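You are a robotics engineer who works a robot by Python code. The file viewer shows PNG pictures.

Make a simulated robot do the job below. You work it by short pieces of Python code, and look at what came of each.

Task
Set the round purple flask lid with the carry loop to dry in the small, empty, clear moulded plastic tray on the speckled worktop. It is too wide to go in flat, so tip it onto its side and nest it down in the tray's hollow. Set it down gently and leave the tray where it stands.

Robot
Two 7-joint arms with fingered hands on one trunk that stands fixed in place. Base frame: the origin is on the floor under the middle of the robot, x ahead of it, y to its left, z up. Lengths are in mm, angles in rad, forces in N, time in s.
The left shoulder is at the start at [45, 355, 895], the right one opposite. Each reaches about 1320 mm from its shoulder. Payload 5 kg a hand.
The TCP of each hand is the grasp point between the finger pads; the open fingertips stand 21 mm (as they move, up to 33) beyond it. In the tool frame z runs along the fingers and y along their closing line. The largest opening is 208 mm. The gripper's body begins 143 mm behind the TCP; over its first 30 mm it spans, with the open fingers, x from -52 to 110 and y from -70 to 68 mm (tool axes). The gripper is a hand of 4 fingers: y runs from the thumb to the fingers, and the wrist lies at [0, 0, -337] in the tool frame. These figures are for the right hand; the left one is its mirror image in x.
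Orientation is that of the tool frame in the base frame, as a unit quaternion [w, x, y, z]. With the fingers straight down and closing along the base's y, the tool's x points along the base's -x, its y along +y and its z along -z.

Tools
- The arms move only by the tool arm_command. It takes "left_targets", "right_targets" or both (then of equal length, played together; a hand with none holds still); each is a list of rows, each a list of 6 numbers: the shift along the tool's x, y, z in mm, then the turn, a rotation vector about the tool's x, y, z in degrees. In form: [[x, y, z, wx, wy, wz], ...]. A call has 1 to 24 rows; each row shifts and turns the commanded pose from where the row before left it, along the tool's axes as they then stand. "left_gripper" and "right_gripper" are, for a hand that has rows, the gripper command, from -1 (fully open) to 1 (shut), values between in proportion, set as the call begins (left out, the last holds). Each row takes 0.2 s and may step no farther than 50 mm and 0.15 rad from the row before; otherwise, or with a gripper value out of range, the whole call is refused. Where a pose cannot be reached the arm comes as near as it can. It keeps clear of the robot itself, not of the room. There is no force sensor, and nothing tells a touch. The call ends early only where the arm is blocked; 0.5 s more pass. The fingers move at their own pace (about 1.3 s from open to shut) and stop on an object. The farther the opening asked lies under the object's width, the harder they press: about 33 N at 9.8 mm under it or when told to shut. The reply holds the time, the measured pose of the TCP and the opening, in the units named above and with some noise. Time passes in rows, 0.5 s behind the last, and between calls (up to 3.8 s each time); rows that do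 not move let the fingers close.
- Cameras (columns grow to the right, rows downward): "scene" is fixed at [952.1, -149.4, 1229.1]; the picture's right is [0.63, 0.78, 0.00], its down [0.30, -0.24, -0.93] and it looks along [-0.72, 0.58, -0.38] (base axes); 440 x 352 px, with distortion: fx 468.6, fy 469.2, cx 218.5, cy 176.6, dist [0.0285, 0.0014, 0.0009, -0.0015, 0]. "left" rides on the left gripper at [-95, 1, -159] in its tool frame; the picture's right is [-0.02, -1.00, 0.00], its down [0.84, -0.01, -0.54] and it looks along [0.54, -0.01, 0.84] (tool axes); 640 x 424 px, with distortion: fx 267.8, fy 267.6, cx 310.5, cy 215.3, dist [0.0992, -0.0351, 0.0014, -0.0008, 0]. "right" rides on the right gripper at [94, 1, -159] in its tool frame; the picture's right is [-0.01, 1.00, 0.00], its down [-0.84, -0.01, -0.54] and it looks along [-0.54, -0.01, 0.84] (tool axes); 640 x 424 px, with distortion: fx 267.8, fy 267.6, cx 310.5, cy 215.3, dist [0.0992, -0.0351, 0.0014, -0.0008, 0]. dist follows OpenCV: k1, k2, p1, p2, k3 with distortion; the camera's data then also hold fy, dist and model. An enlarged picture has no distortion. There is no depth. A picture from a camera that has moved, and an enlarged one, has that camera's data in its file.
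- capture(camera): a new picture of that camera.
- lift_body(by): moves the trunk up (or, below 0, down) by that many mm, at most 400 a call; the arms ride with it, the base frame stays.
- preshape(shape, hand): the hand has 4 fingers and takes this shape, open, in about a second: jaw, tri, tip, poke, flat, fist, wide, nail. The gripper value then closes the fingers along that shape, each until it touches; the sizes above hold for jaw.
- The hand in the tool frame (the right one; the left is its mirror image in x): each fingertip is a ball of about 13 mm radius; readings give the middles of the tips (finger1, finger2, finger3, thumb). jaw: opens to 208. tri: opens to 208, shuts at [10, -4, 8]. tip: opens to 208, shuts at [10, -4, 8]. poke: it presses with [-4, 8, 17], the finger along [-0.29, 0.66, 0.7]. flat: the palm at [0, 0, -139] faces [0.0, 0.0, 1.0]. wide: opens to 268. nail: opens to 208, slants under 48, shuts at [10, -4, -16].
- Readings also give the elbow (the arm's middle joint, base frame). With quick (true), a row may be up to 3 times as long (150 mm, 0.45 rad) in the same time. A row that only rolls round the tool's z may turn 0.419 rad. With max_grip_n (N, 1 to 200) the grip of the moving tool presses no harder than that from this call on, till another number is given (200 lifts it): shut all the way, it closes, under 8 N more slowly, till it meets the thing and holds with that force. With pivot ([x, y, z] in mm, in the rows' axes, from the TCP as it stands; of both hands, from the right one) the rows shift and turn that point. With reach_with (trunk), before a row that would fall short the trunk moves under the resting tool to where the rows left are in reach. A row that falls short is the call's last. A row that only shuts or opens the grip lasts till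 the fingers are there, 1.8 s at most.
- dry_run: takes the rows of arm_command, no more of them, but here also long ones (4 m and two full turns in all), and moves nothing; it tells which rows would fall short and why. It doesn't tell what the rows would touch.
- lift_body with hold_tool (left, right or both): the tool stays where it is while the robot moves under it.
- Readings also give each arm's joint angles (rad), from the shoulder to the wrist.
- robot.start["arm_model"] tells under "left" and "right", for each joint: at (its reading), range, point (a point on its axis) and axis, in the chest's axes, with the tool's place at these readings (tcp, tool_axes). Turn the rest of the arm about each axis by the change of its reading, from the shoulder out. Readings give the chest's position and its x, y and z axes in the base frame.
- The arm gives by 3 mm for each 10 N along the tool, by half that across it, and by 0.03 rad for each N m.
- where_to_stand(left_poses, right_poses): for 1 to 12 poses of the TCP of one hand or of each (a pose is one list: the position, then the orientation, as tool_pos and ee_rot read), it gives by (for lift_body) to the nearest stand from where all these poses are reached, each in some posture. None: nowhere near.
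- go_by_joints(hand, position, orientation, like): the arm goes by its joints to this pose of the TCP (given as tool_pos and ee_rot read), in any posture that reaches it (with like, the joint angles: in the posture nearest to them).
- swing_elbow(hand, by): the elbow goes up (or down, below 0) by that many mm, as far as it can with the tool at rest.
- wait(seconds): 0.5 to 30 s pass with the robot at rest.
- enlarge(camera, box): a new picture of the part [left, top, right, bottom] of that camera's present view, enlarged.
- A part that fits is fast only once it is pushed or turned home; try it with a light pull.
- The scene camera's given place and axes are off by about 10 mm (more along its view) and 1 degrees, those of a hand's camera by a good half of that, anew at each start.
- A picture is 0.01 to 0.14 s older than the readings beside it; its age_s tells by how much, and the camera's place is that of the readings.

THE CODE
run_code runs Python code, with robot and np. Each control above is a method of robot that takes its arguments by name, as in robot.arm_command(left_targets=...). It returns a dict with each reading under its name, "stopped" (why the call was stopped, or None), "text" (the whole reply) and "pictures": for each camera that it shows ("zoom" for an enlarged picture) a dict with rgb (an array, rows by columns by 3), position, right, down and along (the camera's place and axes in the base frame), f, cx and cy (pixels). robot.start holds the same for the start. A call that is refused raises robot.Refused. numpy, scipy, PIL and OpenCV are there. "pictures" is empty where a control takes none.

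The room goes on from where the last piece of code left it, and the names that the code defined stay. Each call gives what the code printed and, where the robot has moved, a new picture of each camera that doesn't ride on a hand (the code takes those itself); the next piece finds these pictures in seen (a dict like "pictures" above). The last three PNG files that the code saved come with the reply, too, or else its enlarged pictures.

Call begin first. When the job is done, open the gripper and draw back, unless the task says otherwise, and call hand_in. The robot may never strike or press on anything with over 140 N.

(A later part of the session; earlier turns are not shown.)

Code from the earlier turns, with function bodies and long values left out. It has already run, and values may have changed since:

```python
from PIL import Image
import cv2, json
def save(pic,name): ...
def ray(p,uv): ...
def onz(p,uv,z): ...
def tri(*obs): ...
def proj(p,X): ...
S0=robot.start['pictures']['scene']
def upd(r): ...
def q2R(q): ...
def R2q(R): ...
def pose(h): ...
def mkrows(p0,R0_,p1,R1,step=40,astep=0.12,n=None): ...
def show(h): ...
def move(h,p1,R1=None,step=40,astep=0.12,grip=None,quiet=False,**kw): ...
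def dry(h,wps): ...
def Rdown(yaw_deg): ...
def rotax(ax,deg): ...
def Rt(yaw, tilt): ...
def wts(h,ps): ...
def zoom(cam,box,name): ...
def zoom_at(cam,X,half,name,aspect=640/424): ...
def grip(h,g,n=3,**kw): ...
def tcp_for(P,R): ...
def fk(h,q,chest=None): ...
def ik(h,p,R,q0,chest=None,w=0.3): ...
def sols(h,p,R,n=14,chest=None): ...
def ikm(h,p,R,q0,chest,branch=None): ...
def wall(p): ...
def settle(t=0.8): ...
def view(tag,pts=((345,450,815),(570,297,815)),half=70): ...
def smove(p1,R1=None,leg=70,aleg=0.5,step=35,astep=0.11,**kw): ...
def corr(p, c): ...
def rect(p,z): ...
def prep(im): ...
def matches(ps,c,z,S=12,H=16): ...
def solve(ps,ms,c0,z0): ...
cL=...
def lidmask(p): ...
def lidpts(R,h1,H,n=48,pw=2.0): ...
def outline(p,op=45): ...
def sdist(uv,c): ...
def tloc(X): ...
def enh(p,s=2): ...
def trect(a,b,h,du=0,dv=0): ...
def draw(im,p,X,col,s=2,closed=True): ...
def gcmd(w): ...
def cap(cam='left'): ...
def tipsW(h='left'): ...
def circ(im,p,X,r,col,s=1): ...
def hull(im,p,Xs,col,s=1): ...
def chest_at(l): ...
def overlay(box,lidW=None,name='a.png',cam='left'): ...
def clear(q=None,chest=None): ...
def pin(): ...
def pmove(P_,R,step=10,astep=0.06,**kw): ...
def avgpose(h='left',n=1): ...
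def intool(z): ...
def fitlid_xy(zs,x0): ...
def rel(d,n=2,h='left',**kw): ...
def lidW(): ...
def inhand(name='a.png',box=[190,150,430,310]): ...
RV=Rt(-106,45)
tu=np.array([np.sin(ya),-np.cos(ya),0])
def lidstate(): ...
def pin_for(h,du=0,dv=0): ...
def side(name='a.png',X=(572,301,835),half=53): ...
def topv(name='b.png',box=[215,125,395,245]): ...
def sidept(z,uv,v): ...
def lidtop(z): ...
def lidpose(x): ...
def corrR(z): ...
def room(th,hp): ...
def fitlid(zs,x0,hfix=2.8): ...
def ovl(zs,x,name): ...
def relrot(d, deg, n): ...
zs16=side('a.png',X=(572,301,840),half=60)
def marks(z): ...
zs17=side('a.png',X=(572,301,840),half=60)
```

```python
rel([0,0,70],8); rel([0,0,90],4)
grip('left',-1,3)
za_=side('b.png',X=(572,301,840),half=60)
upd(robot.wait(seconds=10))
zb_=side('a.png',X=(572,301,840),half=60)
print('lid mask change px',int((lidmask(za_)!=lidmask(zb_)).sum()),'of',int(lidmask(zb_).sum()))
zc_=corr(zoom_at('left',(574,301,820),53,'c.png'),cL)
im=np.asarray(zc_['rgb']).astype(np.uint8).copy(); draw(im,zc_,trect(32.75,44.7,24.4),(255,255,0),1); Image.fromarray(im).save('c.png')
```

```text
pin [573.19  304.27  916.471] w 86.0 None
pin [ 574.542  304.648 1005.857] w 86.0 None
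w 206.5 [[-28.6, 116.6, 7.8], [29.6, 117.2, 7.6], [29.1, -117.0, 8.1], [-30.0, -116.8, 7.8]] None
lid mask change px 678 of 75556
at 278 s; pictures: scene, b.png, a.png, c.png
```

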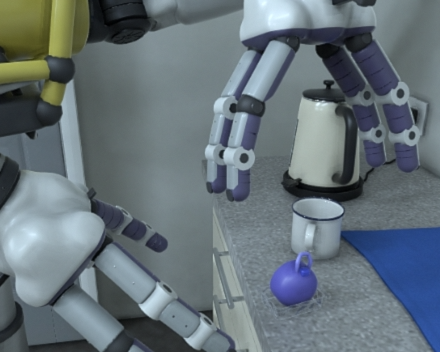

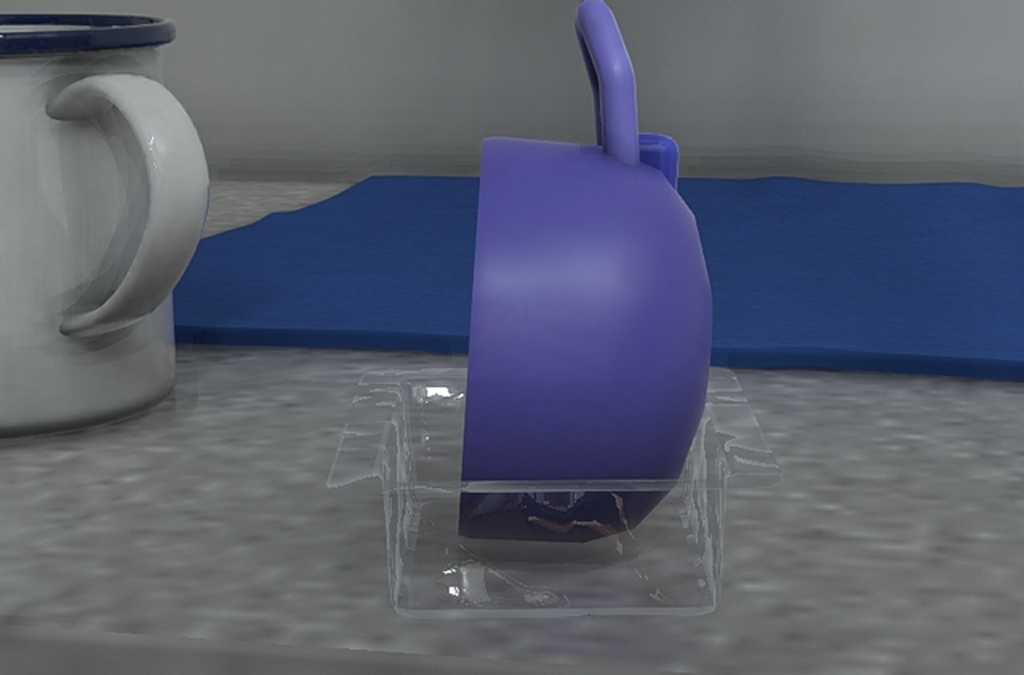

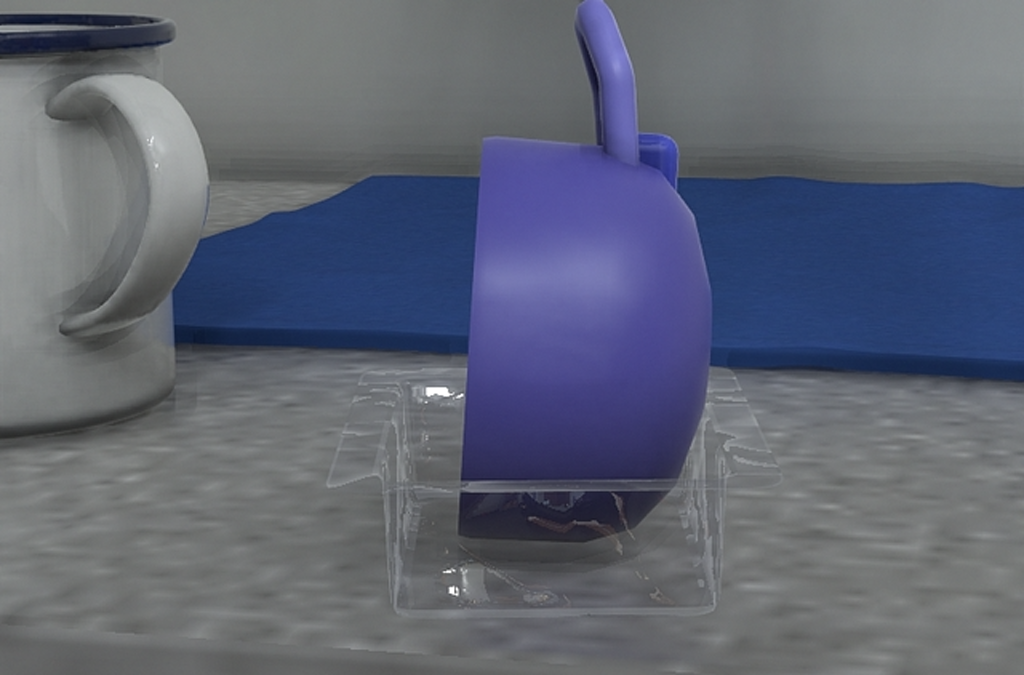

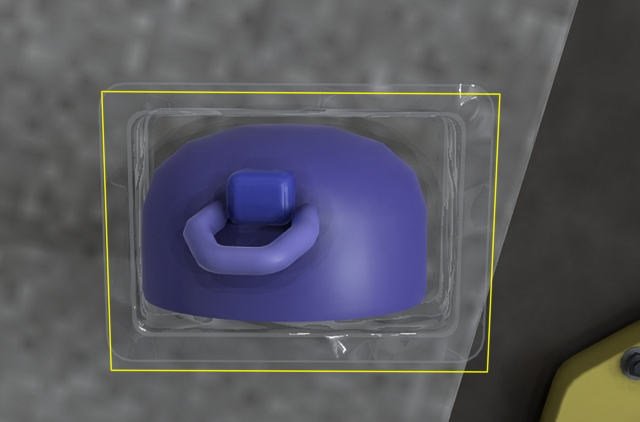

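```python
move('right',(500,10,940),RV); move('right',(540,-180,1080),Rt(-115,25))
rel([0,0,70],3); print(clear())
settle(2)
S1=cap('scene')
Image.fromarray(cv2.resize(np.hstack([np.asarray(S0['rgb'])[60:,190:],np.asarray(S1['rgb'])[60:,190:]]).astype(np.uint8),None,fx=2.4,fy=2.4,interpolation=cv2.INTER_CUBIC)).save('a.png')
z=zoom('scene',[245,240,345,320],'b.png')
```

```text
right p [501.3   7.6 938.1] x [-0.195 -0.677 -0.71 ] y [-0.962  0.273  0.003] z [ 0.192  0.684 -0.704] w 207.8 
  q [1.827, 0.761, -1.883, 2.375, -1.892, 0.607, 2.073] elbow [403.5, -682.6, 1279.0] chest [1.2, -0.1, 1190.5] t 279.5
right p [ 536.7 -180.5 1081.2] x [-0.384 -0.821 -0.423] y [-0.906  0.424 -0.001] z [ 0.18   0.383 -0.906] w 207.8 
  q [2.185, 0.937, -1.798, 2.229, -1.178, 1.141, 1.698] elbow [295.3, -746.1, 1368.7] chest [-0.6, 0.4, 1185.5] t 281.2
pin [ 573.923  304.735 1076.157] w 206.5 None
(255, array([540., 283.]))
at 285 s; pictures: scene, a.png, b.png
```

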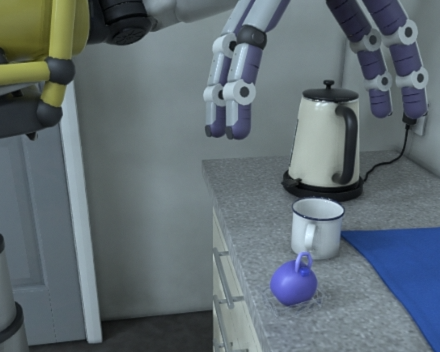

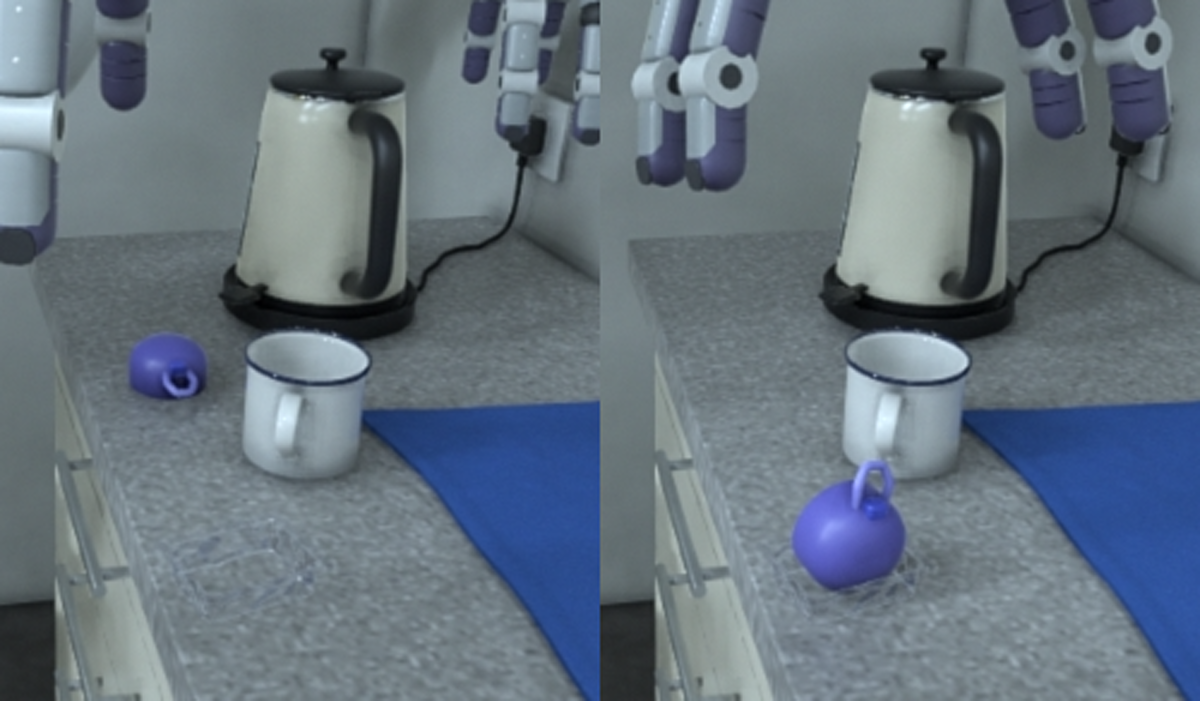

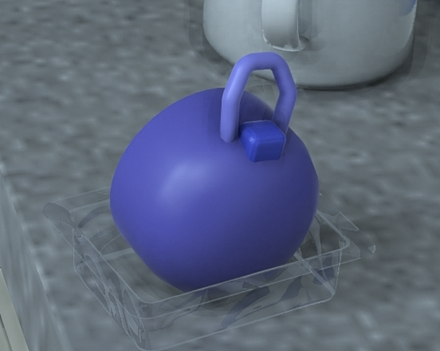

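Request:
hand_in()

```text
Handed in.
```

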